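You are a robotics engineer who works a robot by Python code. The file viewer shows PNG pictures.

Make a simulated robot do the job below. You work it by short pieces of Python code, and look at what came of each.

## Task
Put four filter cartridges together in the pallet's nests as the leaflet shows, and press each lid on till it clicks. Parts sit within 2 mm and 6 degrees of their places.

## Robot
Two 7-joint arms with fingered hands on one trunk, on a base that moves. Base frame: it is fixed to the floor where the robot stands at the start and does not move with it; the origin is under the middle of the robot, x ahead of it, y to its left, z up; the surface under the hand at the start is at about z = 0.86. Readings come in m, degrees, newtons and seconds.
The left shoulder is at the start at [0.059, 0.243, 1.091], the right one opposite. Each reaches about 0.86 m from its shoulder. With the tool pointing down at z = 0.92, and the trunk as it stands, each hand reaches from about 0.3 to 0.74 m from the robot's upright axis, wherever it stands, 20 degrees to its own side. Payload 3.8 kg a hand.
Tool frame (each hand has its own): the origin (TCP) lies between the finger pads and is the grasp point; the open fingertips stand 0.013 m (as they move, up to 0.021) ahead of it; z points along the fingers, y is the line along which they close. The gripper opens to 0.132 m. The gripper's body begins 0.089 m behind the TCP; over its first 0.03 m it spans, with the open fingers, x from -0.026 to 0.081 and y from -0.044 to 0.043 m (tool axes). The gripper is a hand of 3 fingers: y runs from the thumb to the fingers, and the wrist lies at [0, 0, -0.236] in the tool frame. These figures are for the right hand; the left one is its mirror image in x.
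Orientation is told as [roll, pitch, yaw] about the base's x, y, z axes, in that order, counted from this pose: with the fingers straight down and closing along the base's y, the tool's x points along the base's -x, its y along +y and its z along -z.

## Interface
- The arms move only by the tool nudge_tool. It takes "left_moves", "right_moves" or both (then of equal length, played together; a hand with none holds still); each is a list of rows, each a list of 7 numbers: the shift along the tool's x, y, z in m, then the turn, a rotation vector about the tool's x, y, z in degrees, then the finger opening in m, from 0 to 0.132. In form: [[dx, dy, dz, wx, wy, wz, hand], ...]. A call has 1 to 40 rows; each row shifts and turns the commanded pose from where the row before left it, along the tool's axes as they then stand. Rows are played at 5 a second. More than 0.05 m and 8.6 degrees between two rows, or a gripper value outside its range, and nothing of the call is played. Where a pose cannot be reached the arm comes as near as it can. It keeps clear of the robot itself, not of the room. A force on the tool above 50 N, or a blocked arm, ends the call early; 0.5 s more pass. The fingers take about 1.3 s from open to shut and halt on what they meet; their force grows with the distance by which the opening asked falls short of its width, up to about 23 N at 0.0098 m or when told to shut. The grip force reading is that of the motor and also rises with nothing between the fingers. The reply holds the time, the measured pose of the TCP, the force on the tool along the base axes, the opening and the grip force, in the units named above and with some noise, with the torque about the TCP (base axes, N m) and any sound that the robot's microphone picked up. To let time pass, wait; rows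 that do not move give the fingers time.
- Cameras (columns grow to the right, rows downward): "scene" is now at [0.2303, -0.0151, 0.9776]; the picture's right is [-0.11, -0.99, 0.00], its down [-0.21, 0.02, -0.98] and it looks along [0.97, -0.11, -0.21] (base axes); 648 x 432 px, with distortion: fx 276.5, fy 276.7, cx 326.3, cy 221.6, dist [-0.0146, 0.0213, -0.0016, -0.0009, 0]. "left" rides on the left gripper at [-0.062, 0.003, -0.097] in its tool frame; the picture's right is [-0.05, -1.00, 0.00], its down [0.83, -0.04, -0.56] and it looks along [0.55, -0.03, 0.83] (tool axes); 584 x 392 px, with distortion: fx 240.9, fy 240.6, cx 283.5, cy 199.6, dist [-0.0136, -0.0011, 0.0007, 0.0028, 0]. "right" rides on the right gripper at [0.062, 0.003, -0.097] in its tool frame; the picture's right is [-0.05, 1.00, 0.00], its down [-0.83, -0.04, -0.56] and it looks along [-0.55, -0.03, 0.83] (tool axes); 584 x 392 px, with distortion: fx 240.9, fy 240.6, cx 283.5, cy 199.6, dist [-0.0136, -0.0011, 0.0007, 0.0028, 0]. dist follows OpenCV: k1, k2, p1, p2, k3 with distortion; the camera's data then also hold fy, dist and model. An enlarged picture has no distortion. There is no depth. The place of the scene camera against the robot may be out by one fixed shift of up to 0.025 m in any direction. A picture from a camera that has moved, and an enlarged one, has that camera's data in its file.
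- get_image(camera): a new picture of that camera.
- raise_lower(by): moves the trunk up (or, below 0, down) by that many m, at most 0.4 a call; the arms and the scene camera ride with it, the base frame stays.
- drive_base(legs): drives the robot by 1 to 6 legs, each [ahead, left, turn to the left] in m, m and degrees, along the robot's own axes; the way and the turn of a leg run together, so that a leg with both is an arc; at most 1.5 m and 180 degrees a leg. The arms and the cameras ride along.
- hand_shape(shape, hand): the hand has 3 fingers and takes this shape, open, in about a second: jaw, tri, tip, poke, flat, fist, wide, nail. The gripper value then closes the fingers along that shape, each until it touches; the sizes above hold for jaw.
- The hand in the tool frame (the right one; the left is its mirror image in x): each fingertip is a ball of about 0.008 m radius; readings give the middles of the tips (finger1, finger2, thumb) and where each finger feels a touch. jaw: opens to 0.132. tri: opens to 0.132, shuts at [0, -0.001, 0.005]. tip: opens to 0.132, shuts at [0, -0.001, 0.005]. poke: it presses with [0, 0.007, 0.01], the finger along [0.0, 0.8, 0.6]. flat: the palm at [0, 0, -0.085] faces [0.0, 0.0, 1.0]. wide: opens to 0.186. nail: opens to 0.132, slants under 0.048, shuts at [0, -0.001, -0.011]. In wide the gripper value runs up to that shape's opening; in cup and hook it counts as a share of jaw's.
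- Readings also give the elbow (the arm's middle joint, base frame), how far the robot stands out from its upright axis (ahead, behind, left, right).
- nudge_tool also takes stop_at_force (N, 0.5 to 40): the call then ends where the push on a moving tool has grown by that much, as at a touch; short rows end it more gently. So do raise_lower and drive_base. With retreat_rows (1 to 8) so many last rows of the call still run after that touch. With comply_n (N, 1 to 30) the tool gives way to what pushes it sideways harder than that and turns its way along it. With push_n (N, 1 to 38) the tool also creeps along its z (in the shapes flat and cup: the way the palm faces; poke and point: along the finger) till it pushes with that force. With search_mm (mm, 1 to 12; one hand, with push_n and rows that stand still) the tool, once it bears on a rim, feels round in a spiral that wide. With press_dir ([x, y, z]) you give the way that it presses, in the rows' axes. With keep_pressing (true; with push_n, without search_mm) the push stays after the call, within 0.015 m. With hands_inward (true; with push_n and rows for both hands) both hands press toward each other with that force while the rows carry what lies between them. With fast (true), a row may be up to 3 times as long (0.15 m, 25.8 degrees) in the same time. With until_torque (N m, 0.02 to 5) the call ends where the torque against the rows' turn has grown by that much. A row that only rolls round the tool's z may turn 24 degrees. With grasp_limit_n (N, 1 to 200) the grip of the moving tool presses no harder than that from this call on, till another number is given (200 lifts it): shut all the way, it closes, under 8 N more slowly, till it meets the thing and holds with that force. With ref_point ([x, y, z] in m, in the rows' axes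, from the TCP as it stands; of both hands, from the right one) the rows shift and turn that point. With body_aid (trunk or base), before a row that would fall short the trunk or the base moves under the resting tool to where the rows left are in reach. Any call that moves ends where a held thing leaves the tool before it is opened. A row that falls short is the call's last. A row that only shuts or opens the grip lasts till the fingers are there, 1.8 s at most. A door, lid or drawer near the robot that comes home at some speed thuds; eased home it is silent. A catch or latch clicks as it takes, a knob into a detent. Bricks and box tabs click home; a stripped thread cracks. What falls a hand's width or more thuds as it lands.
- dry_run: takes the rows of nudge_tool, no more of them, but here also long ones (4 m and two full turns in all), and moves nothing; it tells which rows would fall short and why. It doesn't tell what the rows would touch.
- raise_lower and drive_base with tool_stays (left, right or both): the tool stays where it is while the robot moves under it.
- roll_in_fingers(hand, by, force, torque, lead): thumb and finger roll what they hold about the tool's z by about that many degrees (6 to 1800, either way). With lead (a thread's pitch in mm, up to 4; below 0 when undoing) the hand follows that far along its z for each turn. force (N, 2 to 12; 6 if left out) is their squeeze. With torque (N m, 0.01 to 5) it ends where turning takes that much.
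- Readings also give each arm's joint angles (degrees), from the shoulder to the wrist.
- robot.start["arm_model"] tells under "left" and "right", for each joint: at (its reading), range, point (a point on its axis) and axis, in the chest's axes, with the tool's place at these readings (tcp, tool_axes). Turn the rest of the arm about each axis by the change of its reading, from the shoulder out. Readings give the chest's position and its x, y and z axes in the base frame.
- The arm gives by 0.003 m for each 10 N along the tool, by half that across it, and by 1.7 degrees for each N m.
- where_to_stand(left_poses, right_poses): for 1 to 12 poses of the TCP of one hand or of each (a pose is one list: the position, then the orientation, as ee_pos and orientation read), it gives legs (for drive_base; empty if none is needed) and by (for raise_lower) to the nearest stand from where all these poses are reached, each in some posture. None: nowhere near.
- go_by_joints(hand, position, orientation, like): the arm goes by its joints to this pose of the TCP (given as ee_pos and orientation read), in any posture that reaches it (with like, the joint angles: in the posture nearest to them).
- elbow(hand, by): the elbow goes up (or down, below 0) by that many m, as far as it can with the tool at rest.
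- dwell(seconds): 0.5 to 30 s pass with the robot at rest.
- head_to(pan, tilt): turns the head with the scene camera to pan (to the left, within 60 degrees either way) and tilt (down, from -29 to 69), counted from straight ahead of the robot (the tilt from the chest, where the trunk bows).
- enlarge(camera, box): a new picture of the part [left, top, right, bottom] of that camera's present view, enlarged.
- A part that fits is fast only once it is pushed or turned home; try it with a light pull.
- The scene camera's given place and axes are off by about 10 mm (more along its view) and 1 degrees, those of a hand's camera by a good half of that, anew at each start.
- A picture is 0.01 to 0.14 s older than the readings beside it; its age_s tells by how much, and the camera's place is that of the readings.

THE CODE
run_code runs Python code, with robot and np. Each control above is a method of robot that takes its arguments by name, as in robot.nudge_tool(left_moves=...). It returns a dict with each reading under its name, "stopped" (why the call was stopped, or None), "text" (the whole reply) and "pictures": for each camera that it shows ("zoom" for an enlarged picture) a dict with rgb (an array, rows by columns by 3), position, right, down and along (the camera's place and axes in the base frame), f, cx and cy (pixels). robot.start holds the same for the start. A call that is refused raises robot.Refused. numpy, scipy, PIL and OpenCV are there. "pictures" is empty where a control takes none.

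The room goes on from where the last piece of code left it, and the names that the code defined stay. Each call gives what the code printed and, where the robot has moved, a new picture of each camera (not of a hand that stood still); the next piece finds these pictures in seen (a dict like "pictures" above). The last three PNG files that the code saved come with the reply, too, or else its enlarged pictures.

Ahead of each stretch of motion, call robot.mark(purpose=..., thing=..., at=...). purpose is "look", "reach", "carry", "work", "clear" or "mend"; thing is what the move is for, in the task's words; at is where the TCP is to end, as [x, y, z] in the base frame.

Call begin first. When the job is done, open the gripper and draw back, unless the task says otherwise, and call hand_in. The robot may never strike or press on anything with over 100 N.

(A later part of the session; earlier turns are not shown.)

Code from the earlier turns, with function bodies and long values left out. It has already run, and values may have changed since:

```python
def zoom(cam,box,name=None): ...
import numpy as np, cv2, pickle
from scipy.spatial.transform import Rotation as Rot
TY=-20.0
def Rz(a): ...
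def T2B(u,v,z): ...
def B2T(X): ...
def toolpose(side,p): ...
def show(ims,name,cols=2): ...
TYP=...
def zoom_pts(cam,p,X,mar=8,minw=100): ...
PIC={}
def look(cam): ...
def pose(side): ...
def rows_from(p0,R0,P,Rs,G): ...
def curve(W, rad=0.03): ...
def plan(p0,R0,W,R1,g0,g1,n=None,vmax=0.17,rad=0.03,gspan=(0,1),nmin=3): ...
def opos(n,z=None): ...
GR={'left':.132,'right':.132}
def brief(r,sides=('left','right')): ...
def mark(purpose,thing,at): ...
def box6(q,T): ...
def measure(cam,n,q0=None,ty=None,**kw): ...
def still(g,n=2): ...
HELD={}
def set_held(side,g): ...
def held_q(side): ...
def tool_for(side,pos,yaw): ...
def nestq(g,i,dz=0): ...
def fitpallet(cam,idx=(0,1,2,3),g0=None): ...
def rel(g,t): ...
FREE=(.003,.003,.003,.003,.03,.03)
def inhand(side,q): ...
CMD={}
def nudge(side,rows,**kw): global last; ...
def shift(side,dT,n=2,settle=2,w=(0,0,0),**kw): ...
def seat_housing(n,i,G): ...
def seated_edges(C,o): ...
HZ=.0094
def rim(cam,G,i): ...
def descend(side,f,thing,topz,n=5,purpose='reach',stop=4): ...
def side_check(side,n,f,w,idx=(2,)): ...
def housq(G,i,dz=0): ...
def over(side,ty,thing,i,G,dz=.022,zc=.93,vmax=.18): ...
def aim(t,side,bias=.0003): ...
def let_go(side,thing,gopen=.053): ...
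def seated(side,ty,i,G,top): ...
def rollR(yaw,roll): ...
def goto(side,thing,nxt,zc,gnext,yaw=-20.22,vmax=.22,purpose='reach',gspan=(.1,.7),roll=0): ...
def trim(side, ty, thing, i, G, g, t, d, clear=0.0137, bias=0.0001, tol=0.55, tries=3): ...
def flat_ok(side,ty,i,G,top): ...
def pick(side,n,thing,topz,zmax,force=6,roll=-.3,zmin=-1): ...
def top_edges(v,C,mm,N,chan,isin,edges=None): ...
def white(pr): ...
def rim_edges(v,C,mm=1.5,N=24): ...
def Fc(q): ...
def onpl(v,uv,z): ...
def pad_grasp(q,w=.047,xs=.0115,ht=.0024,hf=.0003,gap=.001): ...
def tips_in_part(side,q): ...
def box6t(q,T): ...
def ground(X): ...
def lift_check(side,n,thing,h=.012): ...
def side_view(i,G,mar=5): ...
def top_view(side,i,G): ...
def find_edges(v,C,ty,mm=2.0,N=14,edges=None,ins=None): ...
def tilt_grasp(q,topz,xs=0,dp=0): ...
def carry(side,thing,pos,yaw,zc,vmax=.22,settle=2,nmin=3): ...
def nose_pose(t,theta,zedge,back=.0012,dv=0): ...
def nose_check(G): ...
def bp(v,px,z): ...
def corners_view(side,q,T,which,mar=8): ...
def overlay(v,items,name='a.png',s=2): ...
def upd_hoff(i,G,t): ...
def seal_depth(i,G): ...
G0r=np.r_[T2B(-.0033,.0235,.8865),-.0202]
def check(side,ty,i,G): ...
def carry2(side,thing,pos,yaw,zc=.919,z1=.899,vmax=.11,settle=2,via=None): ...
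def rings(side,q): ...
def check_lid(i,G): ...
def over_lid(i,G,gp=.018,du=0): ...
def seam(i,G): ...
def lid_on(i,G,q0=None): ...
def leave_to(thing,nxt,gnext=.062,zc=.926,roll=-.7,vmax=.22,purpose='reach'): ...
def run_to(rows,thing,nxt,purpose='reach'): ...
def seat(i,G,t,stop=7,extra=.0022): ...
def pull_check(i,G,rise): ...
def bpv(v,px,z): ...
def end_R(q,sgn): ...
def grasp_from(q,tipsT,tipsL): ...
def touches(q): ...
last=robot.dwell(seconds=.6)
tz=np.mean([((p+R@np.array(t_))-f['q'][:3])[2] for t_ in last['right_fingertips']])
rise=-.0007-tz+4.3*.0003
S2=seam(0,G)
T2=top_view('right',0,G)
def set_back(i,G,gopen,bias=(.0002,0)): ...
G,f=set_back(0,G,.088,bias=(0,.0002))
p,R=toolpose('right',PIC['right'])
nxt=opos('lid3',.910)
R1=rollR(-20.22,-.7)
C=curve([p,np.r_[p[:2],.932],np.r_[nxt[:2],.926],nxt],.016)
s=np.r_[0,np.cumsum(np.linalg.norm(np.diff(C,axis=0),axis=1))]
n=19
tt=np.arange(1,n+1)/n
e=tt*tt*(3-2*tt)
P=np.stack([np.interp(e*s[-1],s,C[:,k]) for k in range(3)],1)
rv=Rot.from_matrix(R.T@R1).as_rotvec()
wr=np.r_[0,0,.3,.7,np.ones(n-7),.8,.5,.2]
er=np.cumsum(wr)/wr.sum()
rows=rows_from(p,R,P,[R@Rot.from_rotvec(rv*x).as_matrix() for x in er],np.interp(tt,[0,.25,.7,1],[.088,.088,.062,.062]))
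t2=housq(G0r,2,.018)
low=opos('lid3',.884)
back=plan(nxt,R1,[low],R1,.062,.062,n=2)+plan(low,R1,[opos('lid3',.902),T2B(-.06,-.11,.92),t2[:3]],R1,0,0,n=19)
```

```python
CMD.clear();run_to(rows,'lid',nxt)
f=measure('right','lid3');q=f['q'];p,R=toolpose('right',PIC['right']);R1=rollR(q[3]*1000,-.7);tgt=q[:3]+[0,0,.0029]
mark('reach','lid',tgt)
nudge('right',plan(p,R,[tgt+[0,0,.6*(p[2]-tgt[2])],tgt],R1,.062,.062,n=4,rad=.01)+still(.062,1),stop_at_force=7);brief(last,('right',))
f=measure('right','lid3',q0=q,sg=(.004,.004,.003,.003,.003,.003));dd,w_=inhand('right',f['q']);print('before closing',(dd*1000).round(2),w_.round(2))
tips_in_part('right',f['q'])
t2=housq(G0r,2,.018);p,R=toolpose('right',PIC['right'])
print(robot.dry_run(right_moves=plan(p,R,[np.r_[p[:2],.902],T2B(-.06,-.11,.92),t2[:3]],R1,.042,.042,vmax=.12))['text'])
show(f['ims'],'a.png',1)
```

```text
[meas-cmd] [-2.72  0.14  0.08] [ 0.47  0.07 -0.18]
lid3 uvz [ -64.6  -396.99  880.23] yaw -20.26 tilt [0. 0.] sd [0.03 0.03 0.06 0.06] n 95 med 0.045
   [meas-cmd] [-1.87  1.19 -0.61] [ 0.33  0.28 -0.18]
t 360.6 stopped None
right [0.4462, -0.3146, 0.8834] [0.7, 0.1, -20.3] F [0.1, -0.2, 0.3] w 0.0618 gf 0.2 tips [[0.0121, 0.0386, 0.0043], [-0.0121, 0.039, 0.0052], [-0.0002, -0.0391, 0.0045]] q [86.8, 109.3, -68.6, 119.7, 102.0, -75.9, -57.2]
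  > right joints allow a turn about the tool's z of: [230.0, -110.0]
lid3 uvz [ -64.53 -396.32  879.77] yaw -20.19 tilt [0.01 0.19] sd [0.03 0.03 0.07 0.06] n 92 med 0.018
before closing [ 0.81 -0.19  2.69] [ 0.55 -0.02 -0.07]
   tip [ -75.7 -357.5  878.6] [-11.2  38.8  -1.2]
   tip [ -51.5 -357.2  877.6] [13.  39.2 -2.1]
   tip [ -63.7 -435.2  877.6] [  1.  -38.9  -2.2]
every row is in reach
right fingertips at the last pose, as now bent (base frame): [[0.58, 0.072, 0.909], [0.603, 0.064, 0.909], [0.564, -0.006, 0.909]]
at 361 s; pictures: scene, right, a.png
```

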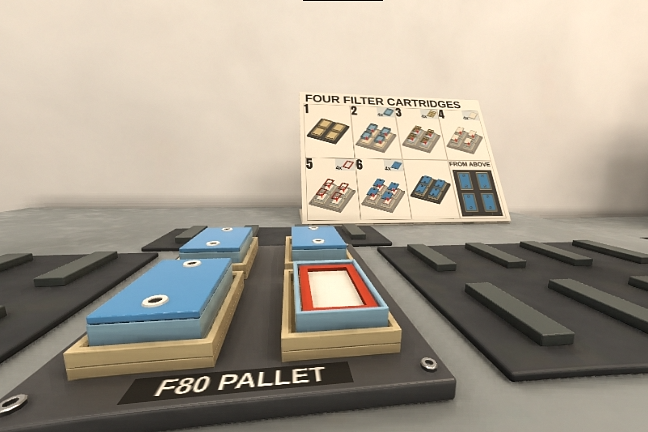

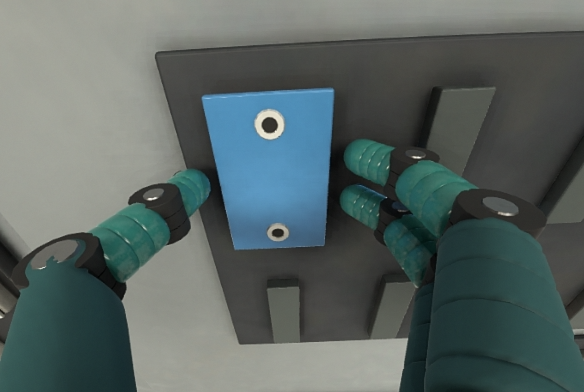

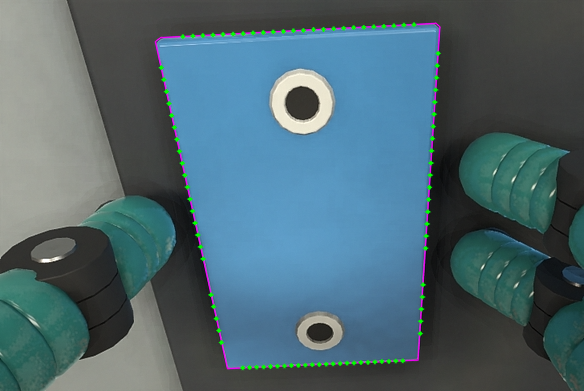

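```python
mark('reach','lid',pose('right')[0])
nudge('right',still(.053,1)+still(.047,1)+still(.042,3));brief(last,('right',));look('scene')
g=measure('right','lid3',q0=f['q'],sg=FREE);set_held('right',g);tips_in_part('right',g['q']);touches(g['q'])
RREF=rings('right',g['q']);print(RREF.round(2))
show(g['ims'],'a.png',1)
```

```text
[meas-cmd] [-1.87  1.01 -0.47] [ 0.31  0.24 -0.2 ]
t 362.5 stopped None
right [0.4461, -0.3148, 0.8836] [0.7, 0.1, -20.3] F [-0.1, 0.4, -0.7] w 0.046 gf 9.0 tips [[0.0123, 0.031, 0.0053], [-0.012, 0.0312, 0.005], [-0.0003, -0.0306, 0.0039]] q [86.7, 109.4, -68.6, 119.7, 102.0, -75.8, -57.3]
  > left_mean force: [-0.17, 0.02, 0.08]
  > right_mean force: [-0.07, 0.01, 0.05]
  > right_touch: [[0.0103, 0.0263, 0.0052], [-0.0123, 0.0259, 0.0051], [-0.0001, -0.0241, 0.0044]]
  > right joints allow a turn about the tool's z of: [230.0, -110.0]
lid3 uvz [ -64.04 -395.67  880.75] yaw -20.14 tilt [-0.07  0.65] sd [0.03 0.04 0.08 0.07] n 79 med 0.014
in hand mm [0.33 0.64 1.86] rot [ 0.61  0.49 -0.13]
   tip [ -75.9 -365.2  877.6] [-11.9  30.4  -3.2]
   tip [ -51.6 -365.1  877.9] [12.4 30.6 -2.7]
   tip [ -63.6 -426.9  878.4] [  0.6 -31.2  -2.4]
   touch [-9.9 25.7 -3.1]
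   touch [12.7 25.3 -2.9]
   touch [  0.4 -24.7  -2.8]
[[-28.     0.04   0.5 ]
 [ 28.67   0.12   0.5 ]]
at 362 s; pictures: scene, right, a.png
```

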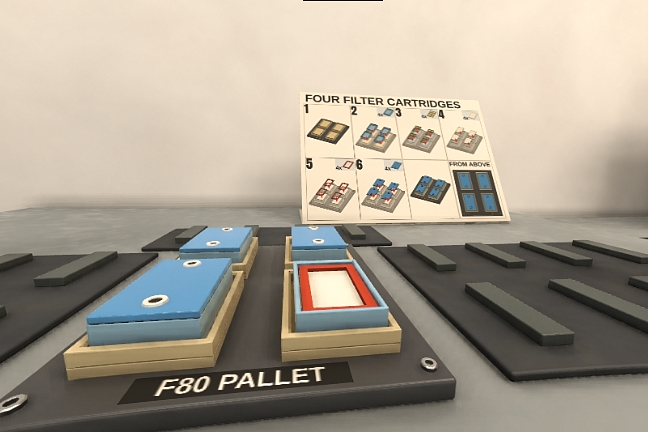

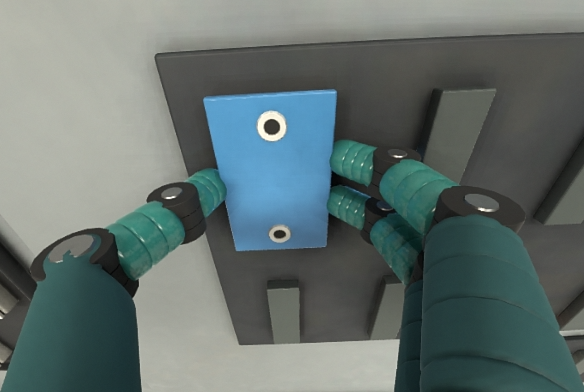

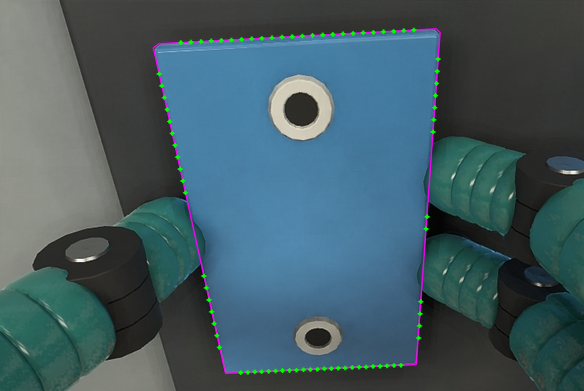

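```python
t=housq(G0r,2,.016);p,R=toolpose('right',PIC['right']);tgt,R1=tool_for('right',t[:3],t[3]*1000)
rows=plan(p,R,[np.r_[p[:2],.900],T2B(-.060,-.20,.903),T2B(-.058,-.11,.919),np.r_[tgt[:2],.919],tgt],R1,.042,.042,vmax=.13,rad=.03)
tx=robot.dry_run(right_moves=rows)['text'];print(len(rows),tx[:40]);assert 'every row' in tx
CMD.clear();mark('carry','lid',tgt);nudge('right',rows+still(.042,2));brief(last,('right',));look('scene')
if not last['stopped'] and 'out of reach' not in last['text']:
    g,G,t,d=check_lid(2,G0r);rel(held_q('right'),t)
    v=zoom_pts('right',PIC['right'],box6(t,TYP['nest']),mar=5)
    show(g['ims']+[overlay(v,[(t,(0,255,0),TYP['rim']),(nestq(G,2),(255,0,255),TYP['nest'])],name=None,s=1),side_view(2,G,mar=14)],'a.png',2)
```

```text
23 every row is in reach
right fingertips a
   [meas-cmd] [-0.16 -1.04 -0.27] [ 0.11 -0.44  0.35]
t 367.6 stopped None
right [0.5779, 0.0314, 0.9125] [0.7, -0.9, -19.8] F [-0.1, 0.6, 0.1] w 0.0454 gf 7.6 tips [[0.0115, 0.0314, 0.0058], [-0.0116, 0.0316, 0.005], [-0.0003, -0.0306, 0.0039]] q [111.5, 48.9, -69.8, 117.1, 95.7, -91.4, 2.8]
  > left_mean force: [0.01, -0.36, 0.41]
  > right_mean force: [-0.45, -0.5, -0.34]
  > right_touch: [[0.0111, 0.0248, 0.0068], [-0.012, 0.0266, 0.0048], [0.0, -0.0238, 0.0044]]
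  > right joints allow a turn about the tool's z of: [170.0, -170.0]
lid uvz [-57.78 -26.26 910.93] yaw -19.75 tilt [ 0.03 -0.65] sd [0.04 0.04 0.08 0.07] n 77 med 0.014
  in-hand change [ 0.24 -0.11 -0.7 ] -0.03 [-0.08 -0.21]
  rings vs held [[-0.04, -0.06], [-0.42, -0.06]] vs fit [[-0.03, -0.01], [-0.12, 0.03]]
pallet [ -3.3   23.14 886.88] -20.21 n {0: 47, 1: 25, 2: 46, 3: 41} med 0.034
rel mm [ 0.1  -0.79 14.65] yaw 0.33 tilt [ 0.03 -0.65]
rel mm [-0.14 -0.69 15.35] yaw 0.36 tilt [ 0.11 -0.44]
at 368 s; pictures: scene, right, a.png
```

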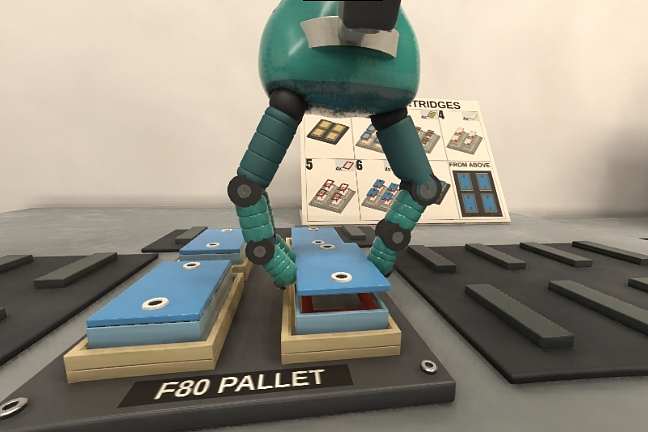

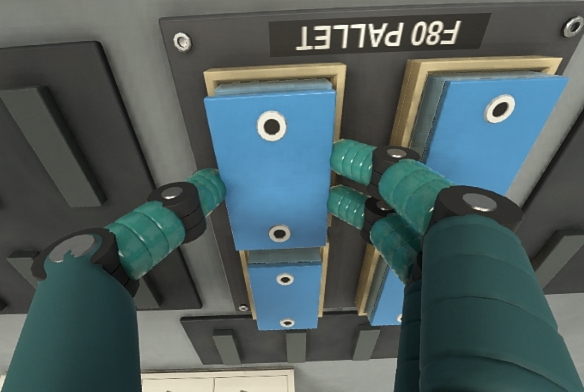

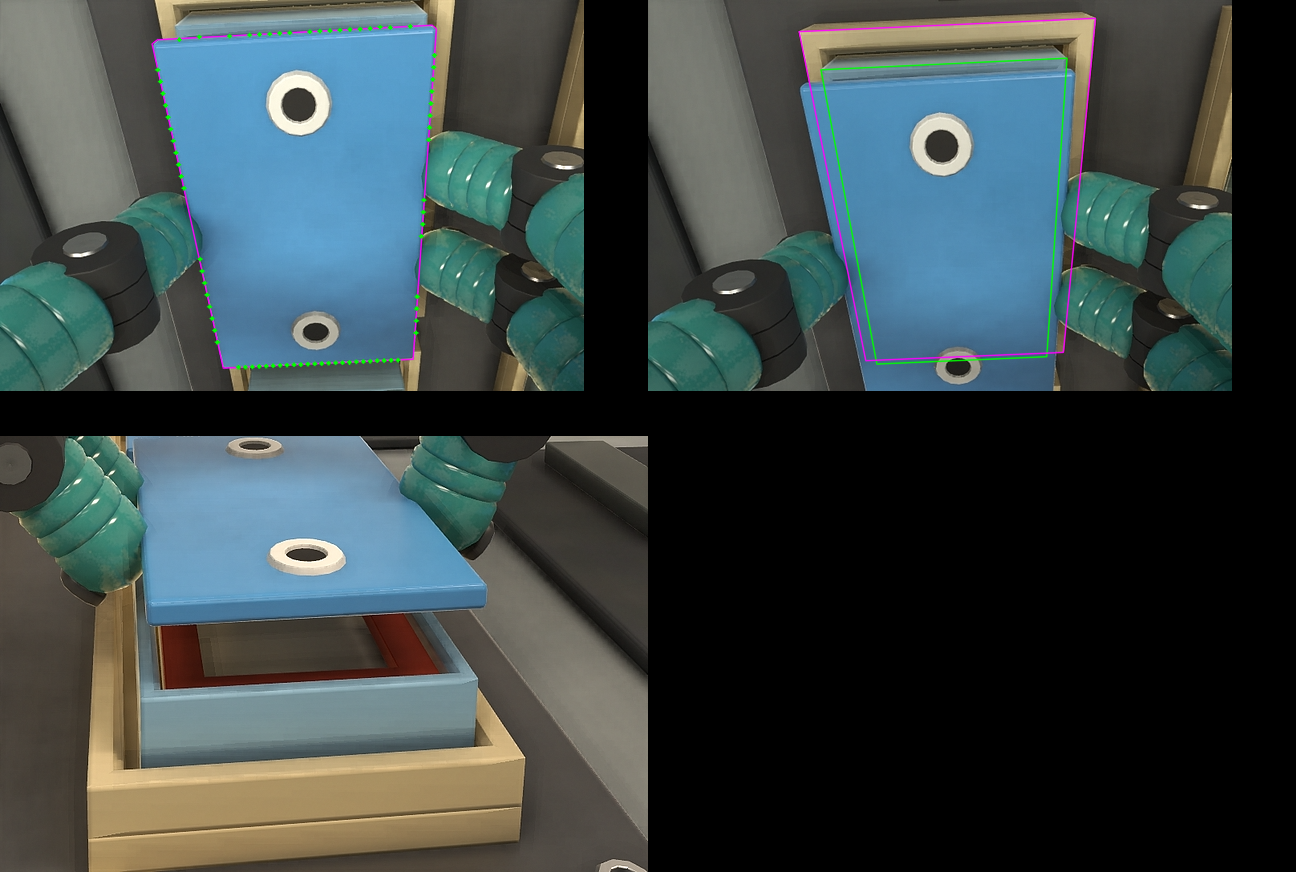

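```python
set_held('right',g)
p,R=toolpose('right',PIC['right']);tgt,R1=tool_for('right',t[:3]+[0,0,.0036],t[3]*1000)
mid=tgt+[0,0,.6*(p[2]-tgt[2])]
rows=plan(p,R,[mid],R1,.042,.042,n=2)+[[float(x) for x in R1.T@np.array([0,0,-dz])]+[0,0,0,.042] for dz in (.0025,.0022,.002,.0015,.0012,.001,.001)]
mark('work','lid',tgt);nudge('right',rows+still(.042,2),stop_at_force=9);brief(last,('right',));look('scene')
hq=held_q('right');print('  rings vs held',(rings('right',hq)-RREF)[:,:2].round(2).tolist())
show([top_view('right',2,G),seam(2,G)],'a.png',2)
```

```text
in hand mm [0.1  0.53 2.56] rot [ 0.69  0.28 -0.1 ]
   [meas-cmd] [-0.17  2.34  2.23] [ 0.22 -0.25  0.23]
t 370.1 stopped None
right [0.5774, 0.0321, 0.9006] [0.8, -0.1, -20.2] F [1.2, 0.1, 8.0] w 0.0449 gf 7.0 tips [[0.0117, 0.0309, 0.0053], [-0.0128, 0.0309, 0.0053], [-0.0003, -0.0306, 0.0039]] q [110.1, 48.2, -70.6, 116.6, 94.7, -90.7, 3.0]
  > left_mean force: [-0.33, 0.53, -0.09]
  > right_mean force: [0.75, 0.15, 6.6]
  > right_touch: [[0.0115, 0.0256, 0.0064], [-0.012, 0.0259, 0.005], [-0.0004, -0.0234, 0.004]]
  > right joints allow a turn about the tool's z of: [170.0, -170.0]
  > heard: snap
  rings vs held [[0.59, 0.09], [1.59, 0.01]]
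at 370 s; pictures: scene, right, a.png
```

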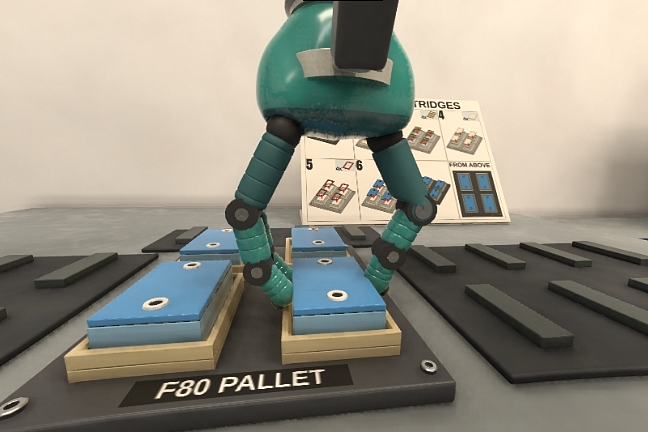

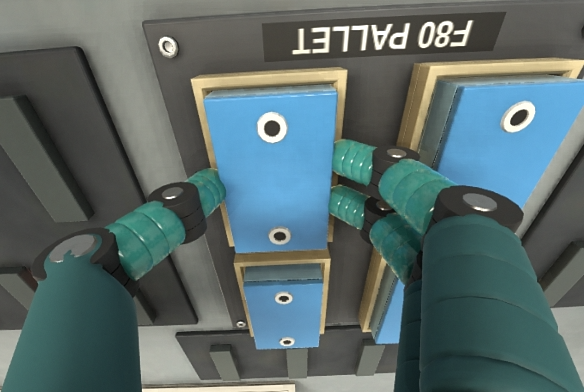

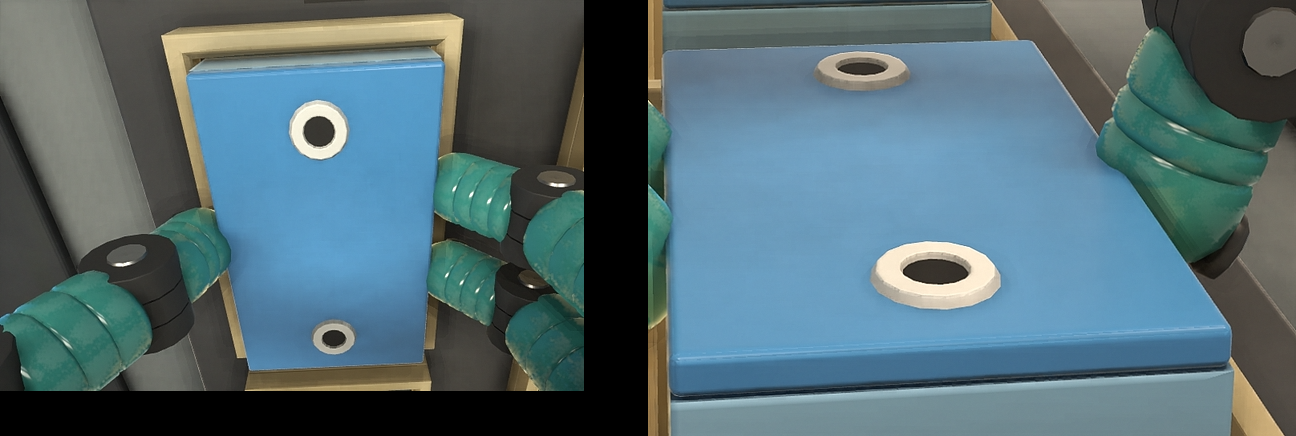

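```python
p,R=toolpose('right',PIC['right']);rise=.0058;mark('work','lid',p+[0,0,rise+.004])
nudge('right',still(.053,1)+[[0,0,-rise,0,0,0,.053]]+still(.046,3));brief(last,('right',));look('scene')
G=fitpallet('right',g0=G);f=lid_on(2,G);set_held('right',f);tips_in_part('right',f['q']);S2=seam(2,G)
assert last['right_finger_force']>1.2 and HELD['right'][0][2]<.0052
nudge('right',[[0,0,-.001,0,0,0,.046]]*4+still(.046,2),stop_at_force=5);brief(last,('right',));look('scene')
show([S2,seam(2,G)],'a.png',2)
```

```text
[meas-cmd] [ 1.24  0.49 -0.21] [ 0.01 -0.21  0.16]
t 373.6 stopped None
right [0.5803, 0.0327, 0.9021] [0.8, -0.1, -20.2] F [-0.1, -0.7, -0.2] w 0.0462 gf 1.0 tips [[0.0118, 0.0324, 0.0058], [-0.0118, 0.0313, 0.0052], [0.0006, -0.0321, 0.0042]] q [110.4, 48.2, -70.4, 116.6, 95.0, -90.9, 3.1]
  > left_mean force: [0.21, 0.04, 0.35]
  > right_mean force: [-0.09, 0.21, -0.15]
  > right_touch: [[0.0106, 0.0245, 0.0057], [-0.0117, 0.0245, 0.0054], [0.0001, -0.025, 0.0051]]
  > right joints allow a turn about the tool's z of: [170.0, -170.0]
pallet [ -1.38  23.22 887.23] -20.25 n {0: 54, 1: 28, 2: 62, 3: 40} med 0.041
lid on uvz [-56.19 -24.32 900.24] yaw -20.03 tilt [-0.06  0.15] sd [0.04 0.03 0.08 0.06] n 83 med 0.02
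rel mm [-0.61  0.23  3.61] yaw 0.21 tilt [-0.06  0.15]
in hand mm [-0.29  0.24  3.29] rot [ 0.64  0.2  -0.33]
   tip [-68.1   7.9 898. ] [-11.9  32.3  -2.2]
   tip [-44.5   6.7 898.7] [11.7 31.  -1.5]
   tip [-57.3 -56.6 899. ] [ -1.1 -32.3  -1.3]
Traceback (most recent call last):
  File "code191", line 4, in <module>
    assert last['right_finger_force']>1.2 and HELD['right'][0][2]<.0052
           ^^^^^^^^^^^^^^^^^^^^^^^^^^^^^^^^^^^^^^^^^^^^^^^^^^^^^^^^^^^^
AssertionError
at 374 s; pictures: scene, 1672_zoom.png, 1673_zoom.png, 1674_zoom.png
```

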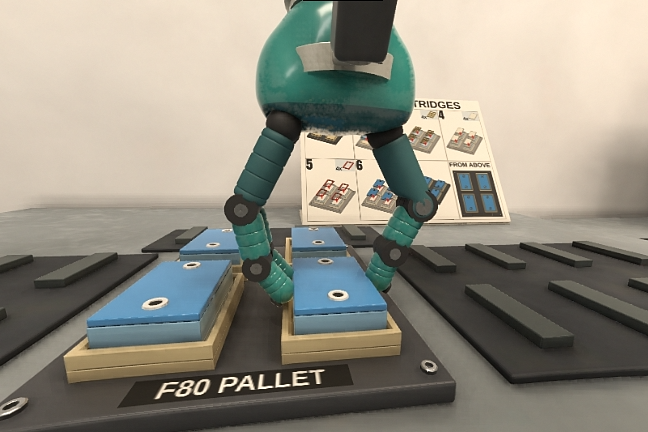

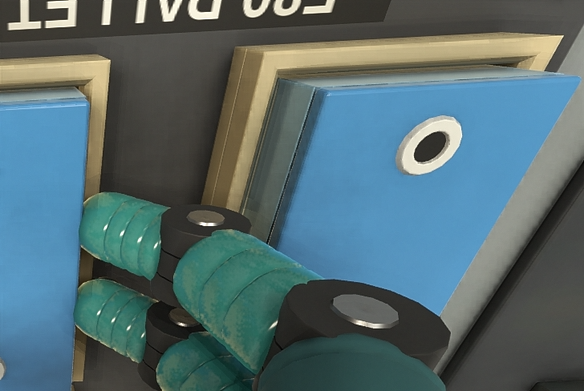

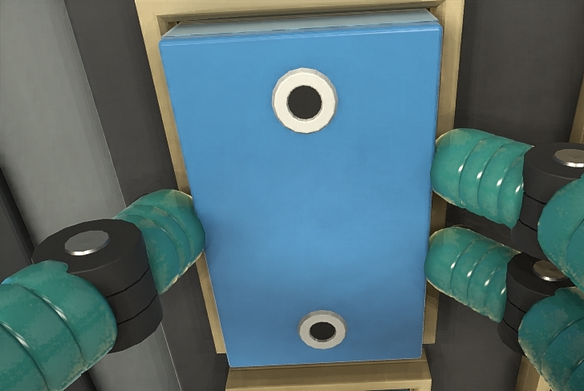

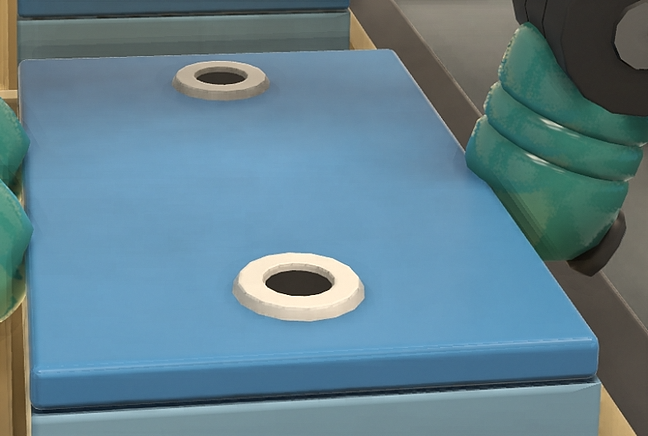

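```python
mark('work','lid',pose('right')[0]+[0,0,.004])
nudge('right',still(0.,1)+[[0,0,-.001,0,0,0,0]]*4+still(0.,2),stop_at_force=5,grasp_limit_n=2.5);brief(last,('right',));look('scene')
show([S2,seam(2,G)],'a.png',2)
```

```text
[meas-cmd] [-0.12  0.2  -1.11] [ 0.07 -0.31  0.26]
t 375.1 stopped None
right [0.5784, 0.0323, 0.9065] [0.8, -0.1, -20.2] F [-0.5, 0.1, -0.1] w 0.047 gf 2.6 tips [[0.0118, 0.0324, 0.0058], [-0.0118, 0.0313, 0.0052], [0.0006, -0.0321, 0.0042]] q [110.6, 48.5, -70.1, 116.7, 95.3, -91.1, 3.0]
  > left_mean force: [-0.08, -0.18, -0.13]
  > right_mean force: [-0.65, -0.29, -0.32]
  > right_touch: [[0.0117, 0.025, 0.0065], [-0.0123, 0.025, 0.0051], [-0.0002, -0.0255, 0.0039]]
  > right joints allow a turn about the tool's z of: [170.0, -170.0]
at 375 s; pictures: scene, right, a.png
```

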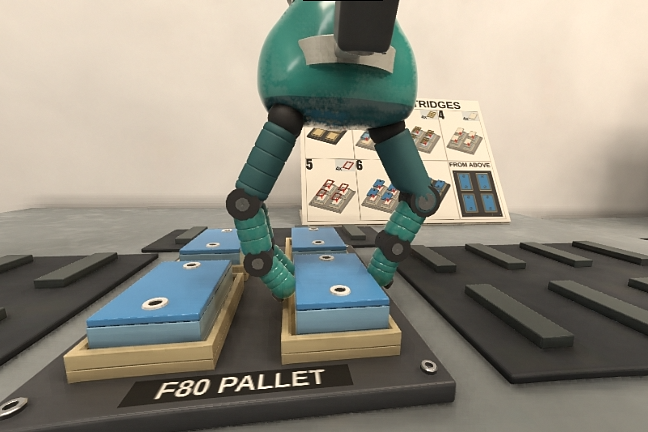

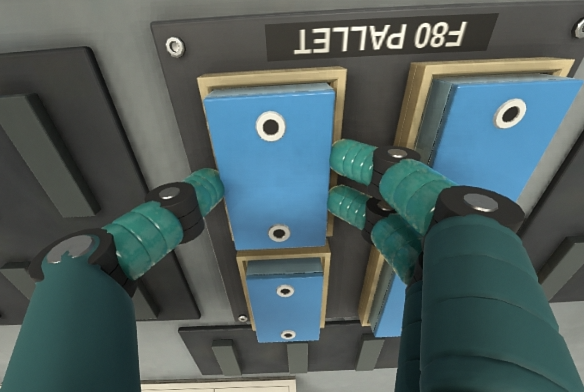

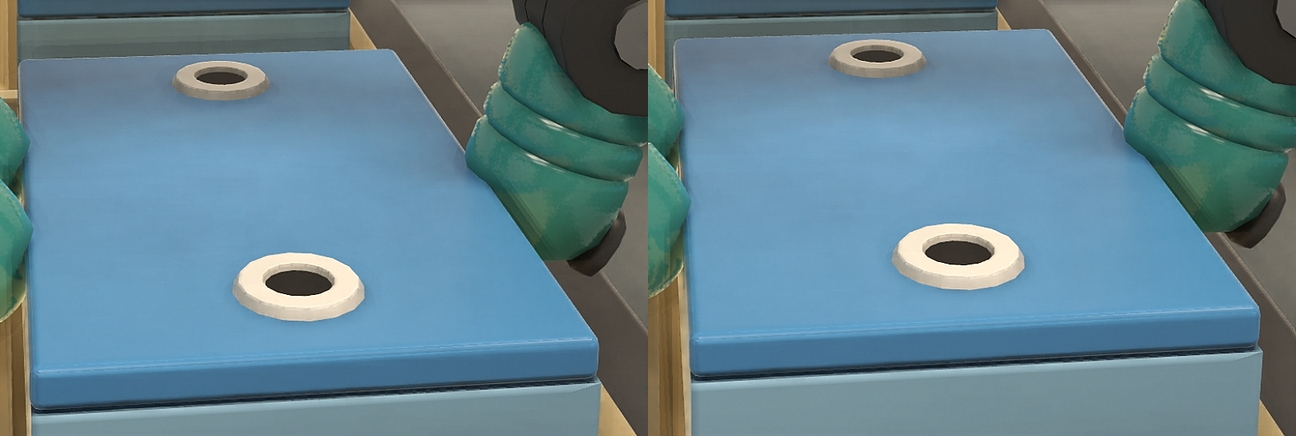

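```python
G,f=set_back(2,G,.060)
show(f['ims']+[seam(2,G)],'a.png',2)
```

```text
pallet [ -2.68  24.1  887.36] -20.16 n {0: 50, 1: 27, 2: 64, 3: 40} med 0.042
lid on uvz [-57.6  -24.61 903.3 ] yaw -19.89 tilt [0.06 0.11] sd [0.04 0.03 0.08 0.06] n 84 med 0.025
rel mm [-0.79 -0.86  6.53] yaw 0.27 tilt [0.06 0.11]
e [ 0.99  0.86 -2.93] -0.26928276347500807
   [meas-cmd] [ 0.11 -0.04 -0.43] [ 0.1  -0.25  0.16]
t 376.3 stopped None
right [0.5792, 0.0327, 0.9031] [0.8, -0.1, -20.2] F [0.7, -0.4, -0.2] w 0.0469 gf 2.7 tips [[0.0118, 0.0324, 0.0058], [-0.0118, 0.0313, 0.0052], [0.0006, -0.0321, 0.0042]] q [110.3, 48.1, -70.3, 116.4, 94.9, -91.0, 3.0]
  > right_touch: [[0.0109, 0.0247, 0.0065], [-0.0119, 0.0238, 0.0048], [0.0003, -0.0239, 0.0041]]
  > right joints allow a turn about the tool's z of: [170.0, -170.0]
   [meas-cmd] [ 0.12 -0.03 -0.52] [ 0.1  -0.26  0.16]
pallet [ -2.56  22.95 887.19] -20.27 n {0: 53, 1: 27, 2: 78, 3: 41} med 0.035
lid on uvz [-56.56 -24.28 900.23] yaw -20.03 tilt [-0.01  0.02] sd [0.04 0.03 0.07 0.06] n 94 med 0.026
rel mm [0.22 0.52 3.65] yaw 0.23 tilt [-0.01  0.02]
at 378 s; pictures: scene, right, a.png
```

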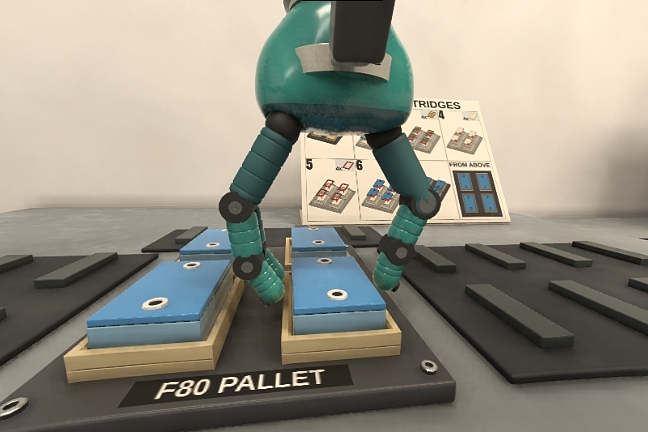

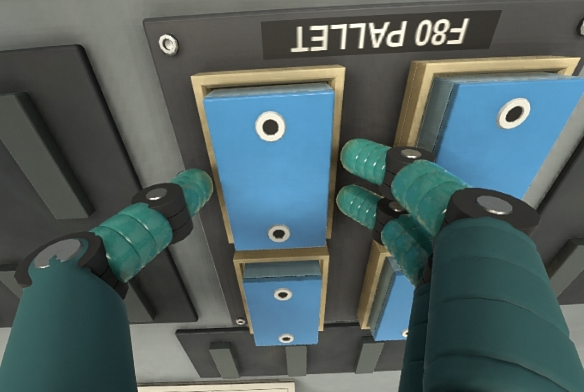

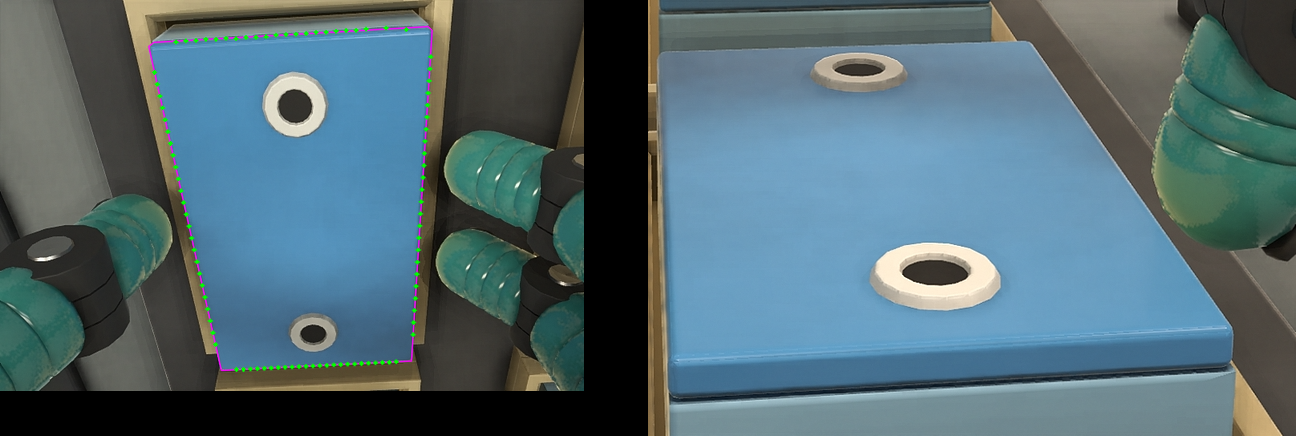

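```python
p,R=toolpose('right',PIC['right']);end=T2B(-.075,-.075,1.0)
rows=plan(p,R,[np.r_[p[:2],.96],end],rollR(-20.2,0),.060,.11,vmax=.16,rad=.02,gspan=(.4,1))
tx=robot.dry_run(right_moves=rows)['text'];print(tx[:40]);assert 'every row' in tx
CMD.clear();mark('clear','cartridges',end);nudge('right',rows+still(.11,1),grasp_limit_n=200);brief(last,('right',));look('scene');look('left')
G=fitpallet('right',g0=G);ims=[]
for i in range(4):
    try:
        f=lid_on(i,G,nestq(G,i,HZ+.0036));ims+=f['ims']
    except Exception as ex: print(i,ex)
show(ims,'a.png',2)
show([side_view(i,G,mar=6) for i in (1,0,3,2)]+[zoom('scene',(395,158,515,238))['rgb'],PIC['left']['rgb']],'b.png',2)
```

```text
every row is in reach
right fingertips a
   [meas-cmd] [-1.32 -0.06 -0.11] [-0.23 -0.16 -0.14]
t 379.4 stopped None
right [0.5428, -0.0089, 1.0008] [-0.3, -0.2, -20.3] F [0.1, 0.7, -1.1] w 0.1086 gf 0.0 tips [[0.0117, 0.0626, 0.0047], [-0.0114, 0.0635, 0.006], [0.0004, -0.0634, 0.0045]] q [116.6, 58.4, -61.0, 120.6, 108.8, -99.5, 1.5]
  > right joints allow a turn about the tool's z of: [180.0, -170.0]
pallet [ -2.47  24.18 887.1 ] -20.19 n {0: 79, 1: 26, 2: 80, 3: 50} med 0.04
lid on uvz [ 52.94 -23.58 899.18] yaw -20.39 tilt [-0.01 -0.22] sd [0.18 0.04 0.19 0.07] n 80 med 0.034
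rel mm [1.57 0.42 2.68] yaw -0.2 tilt [-0.01 -0.22]
lid on uvz [ 52.    72.45 900.22] yaw -21.89 tilt [-0.83  0.53] sd [1.23 0.21 0.92 0.38] n 24 med 0.091
rel mm [0.31 0.45 3.73] yaw -1.7 tilt [-0.83  0.53]
lid on uvz [-56.25 -22.82 899.42] yaw -20.04 tilt [-0.32 -0.27] sd [0.06 0.03 0.17 0.07] n 92 med 0.024
rel mm [0.38 0.82 2.93] yaw 0.15 tilt [-0.32 -0.27]
lid on uvz [-56.35  73.46 899.5 ] yaw -19.94 tilt [-0.01  0.  ] sd [0.17 0.24 0.36 0.15] n 45 med 0.025
rel mm [-0.04  1.11  3.  ] yaw 0.25 tilt [-0.01  0.  ]
at 379 s; pictures: scene, right, a.png, b.png
```

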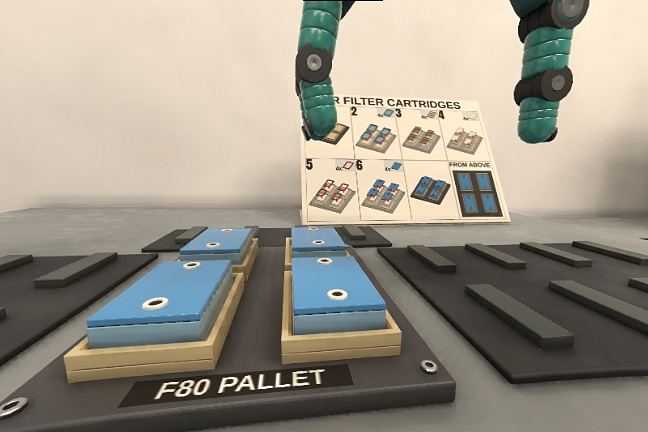

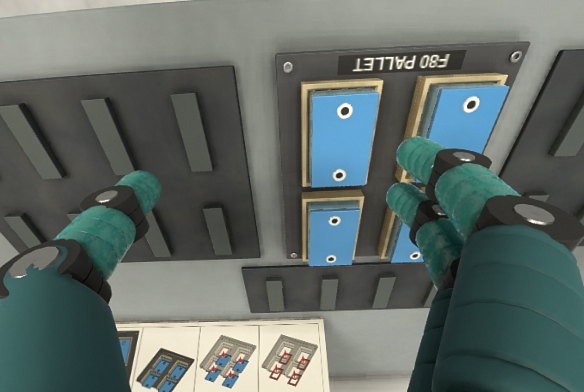

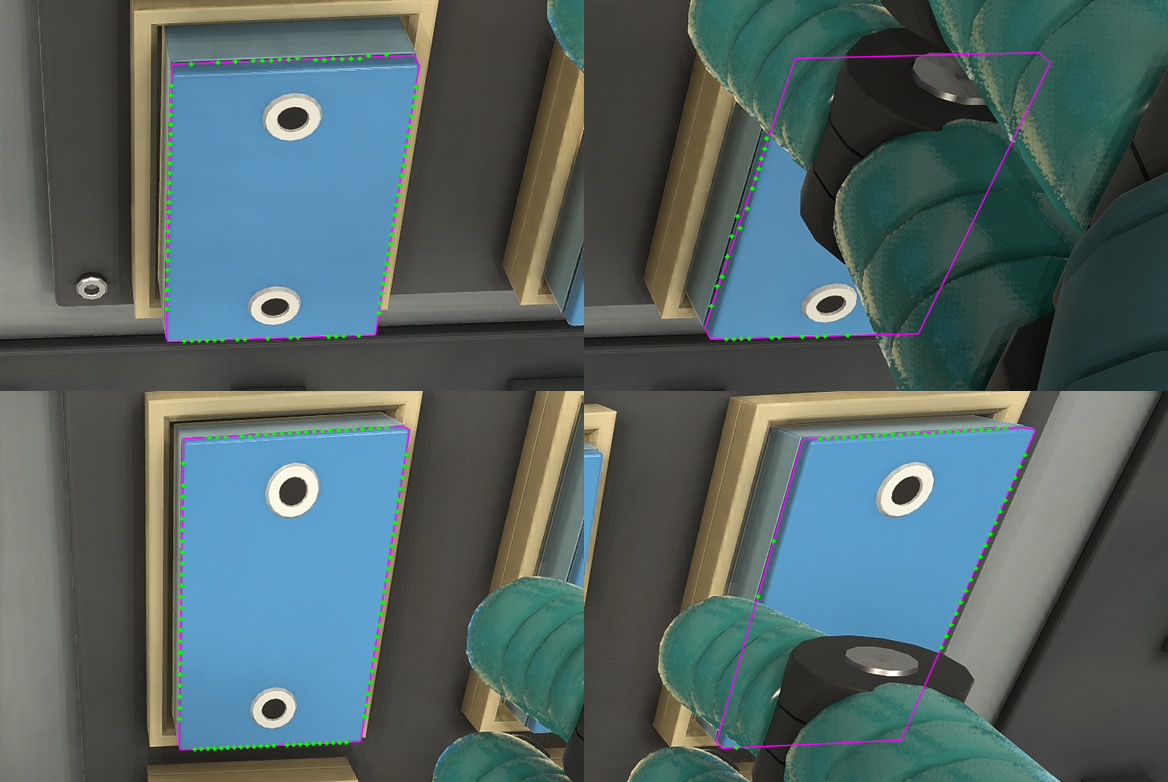

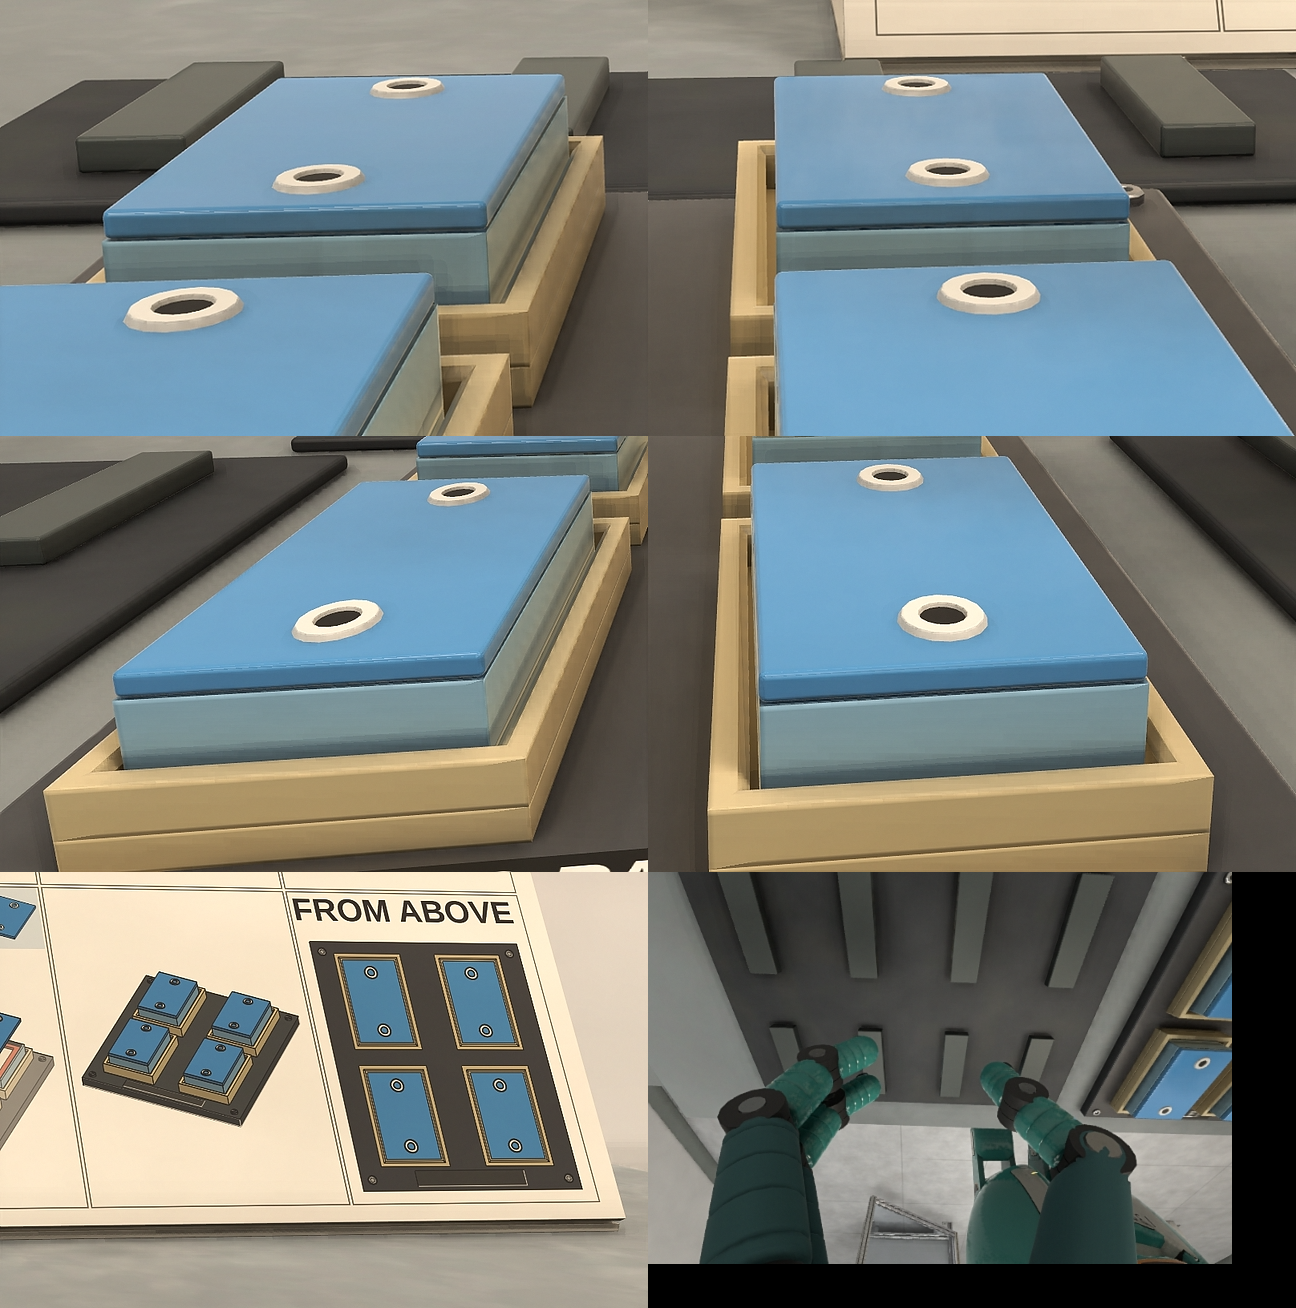

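```python
for i in (0,2,3):
    n=nestq(G,i,HZ+.0035)
    f=measure('right','lid on %d'%i,q0=n,ty='lid',sg=(.003,.003,1e-5,.002,1e-5,1e-5),mms=(2,1,.7));rel(f['q'],nestq(G,i,HZ))
    print('  ring middle',rings('right',n).mean(0).round(2))
print(last['left_grip_width'],last['right_grip_width'],B2T(np.array(last['left_ee_pos'])),B2T(np.array(last['right_ee_pos'])))
```

```text
lid on 0 uvz [ 52.16 -23.78 900.  ] yaw -20.35 tilt [-0. -0.] sd [0.05 0.03 0.01 0.08] n 77 med 0.117
rel mm [0.79 0.22 3.5 ] yaw -0.16 tilt [-0. -0.]
  ring middle [1.2  0.37 0.5 ]
lid on 2 uvz [-56.41 -23.   899.99] yaw -19.97 tilt [-0.  0.] sd [0.03 0.03 0.01 0.07] n 91 med 0.084
rel mm [0.21 0.64 3.5 ] yaw 0.22 tilt [-0.  0.]
  ring middle [0.28 0.73 0.5 ]
lid on 3 uvz [-56.4   72.99 900.  ] yaw -19.97 tilt [0. 0.] sd [0.04 0.04 0.01 0.11] n 51 med 0.067
rel mm [-0.09  0.64  3.5 ] yaw 0.22 tilt [0. 0.]
  ring middle [-0.37 -0.17  0.5 ]
0.0524 0.1086 [0.0002 0.3107 0.9765] [-0.0763 -0.0745  1.0008]
at 379 s; pictures: 1724_zoom.png, 1725_zoom.png, 1726_zoom.png
```

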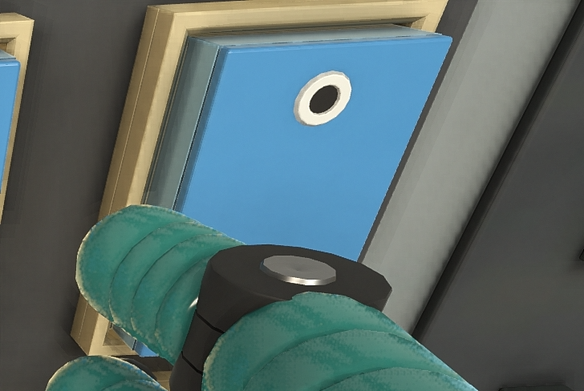

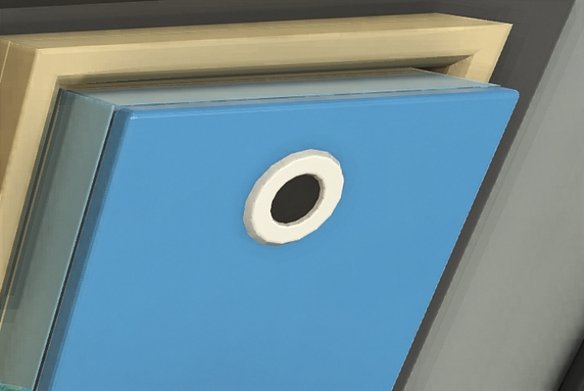

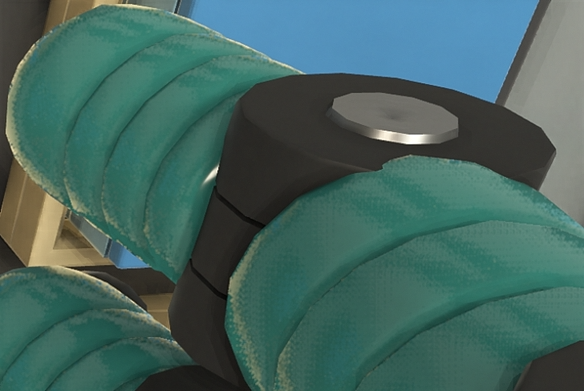

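Request:
hand_in()

```text
Handed in.
```

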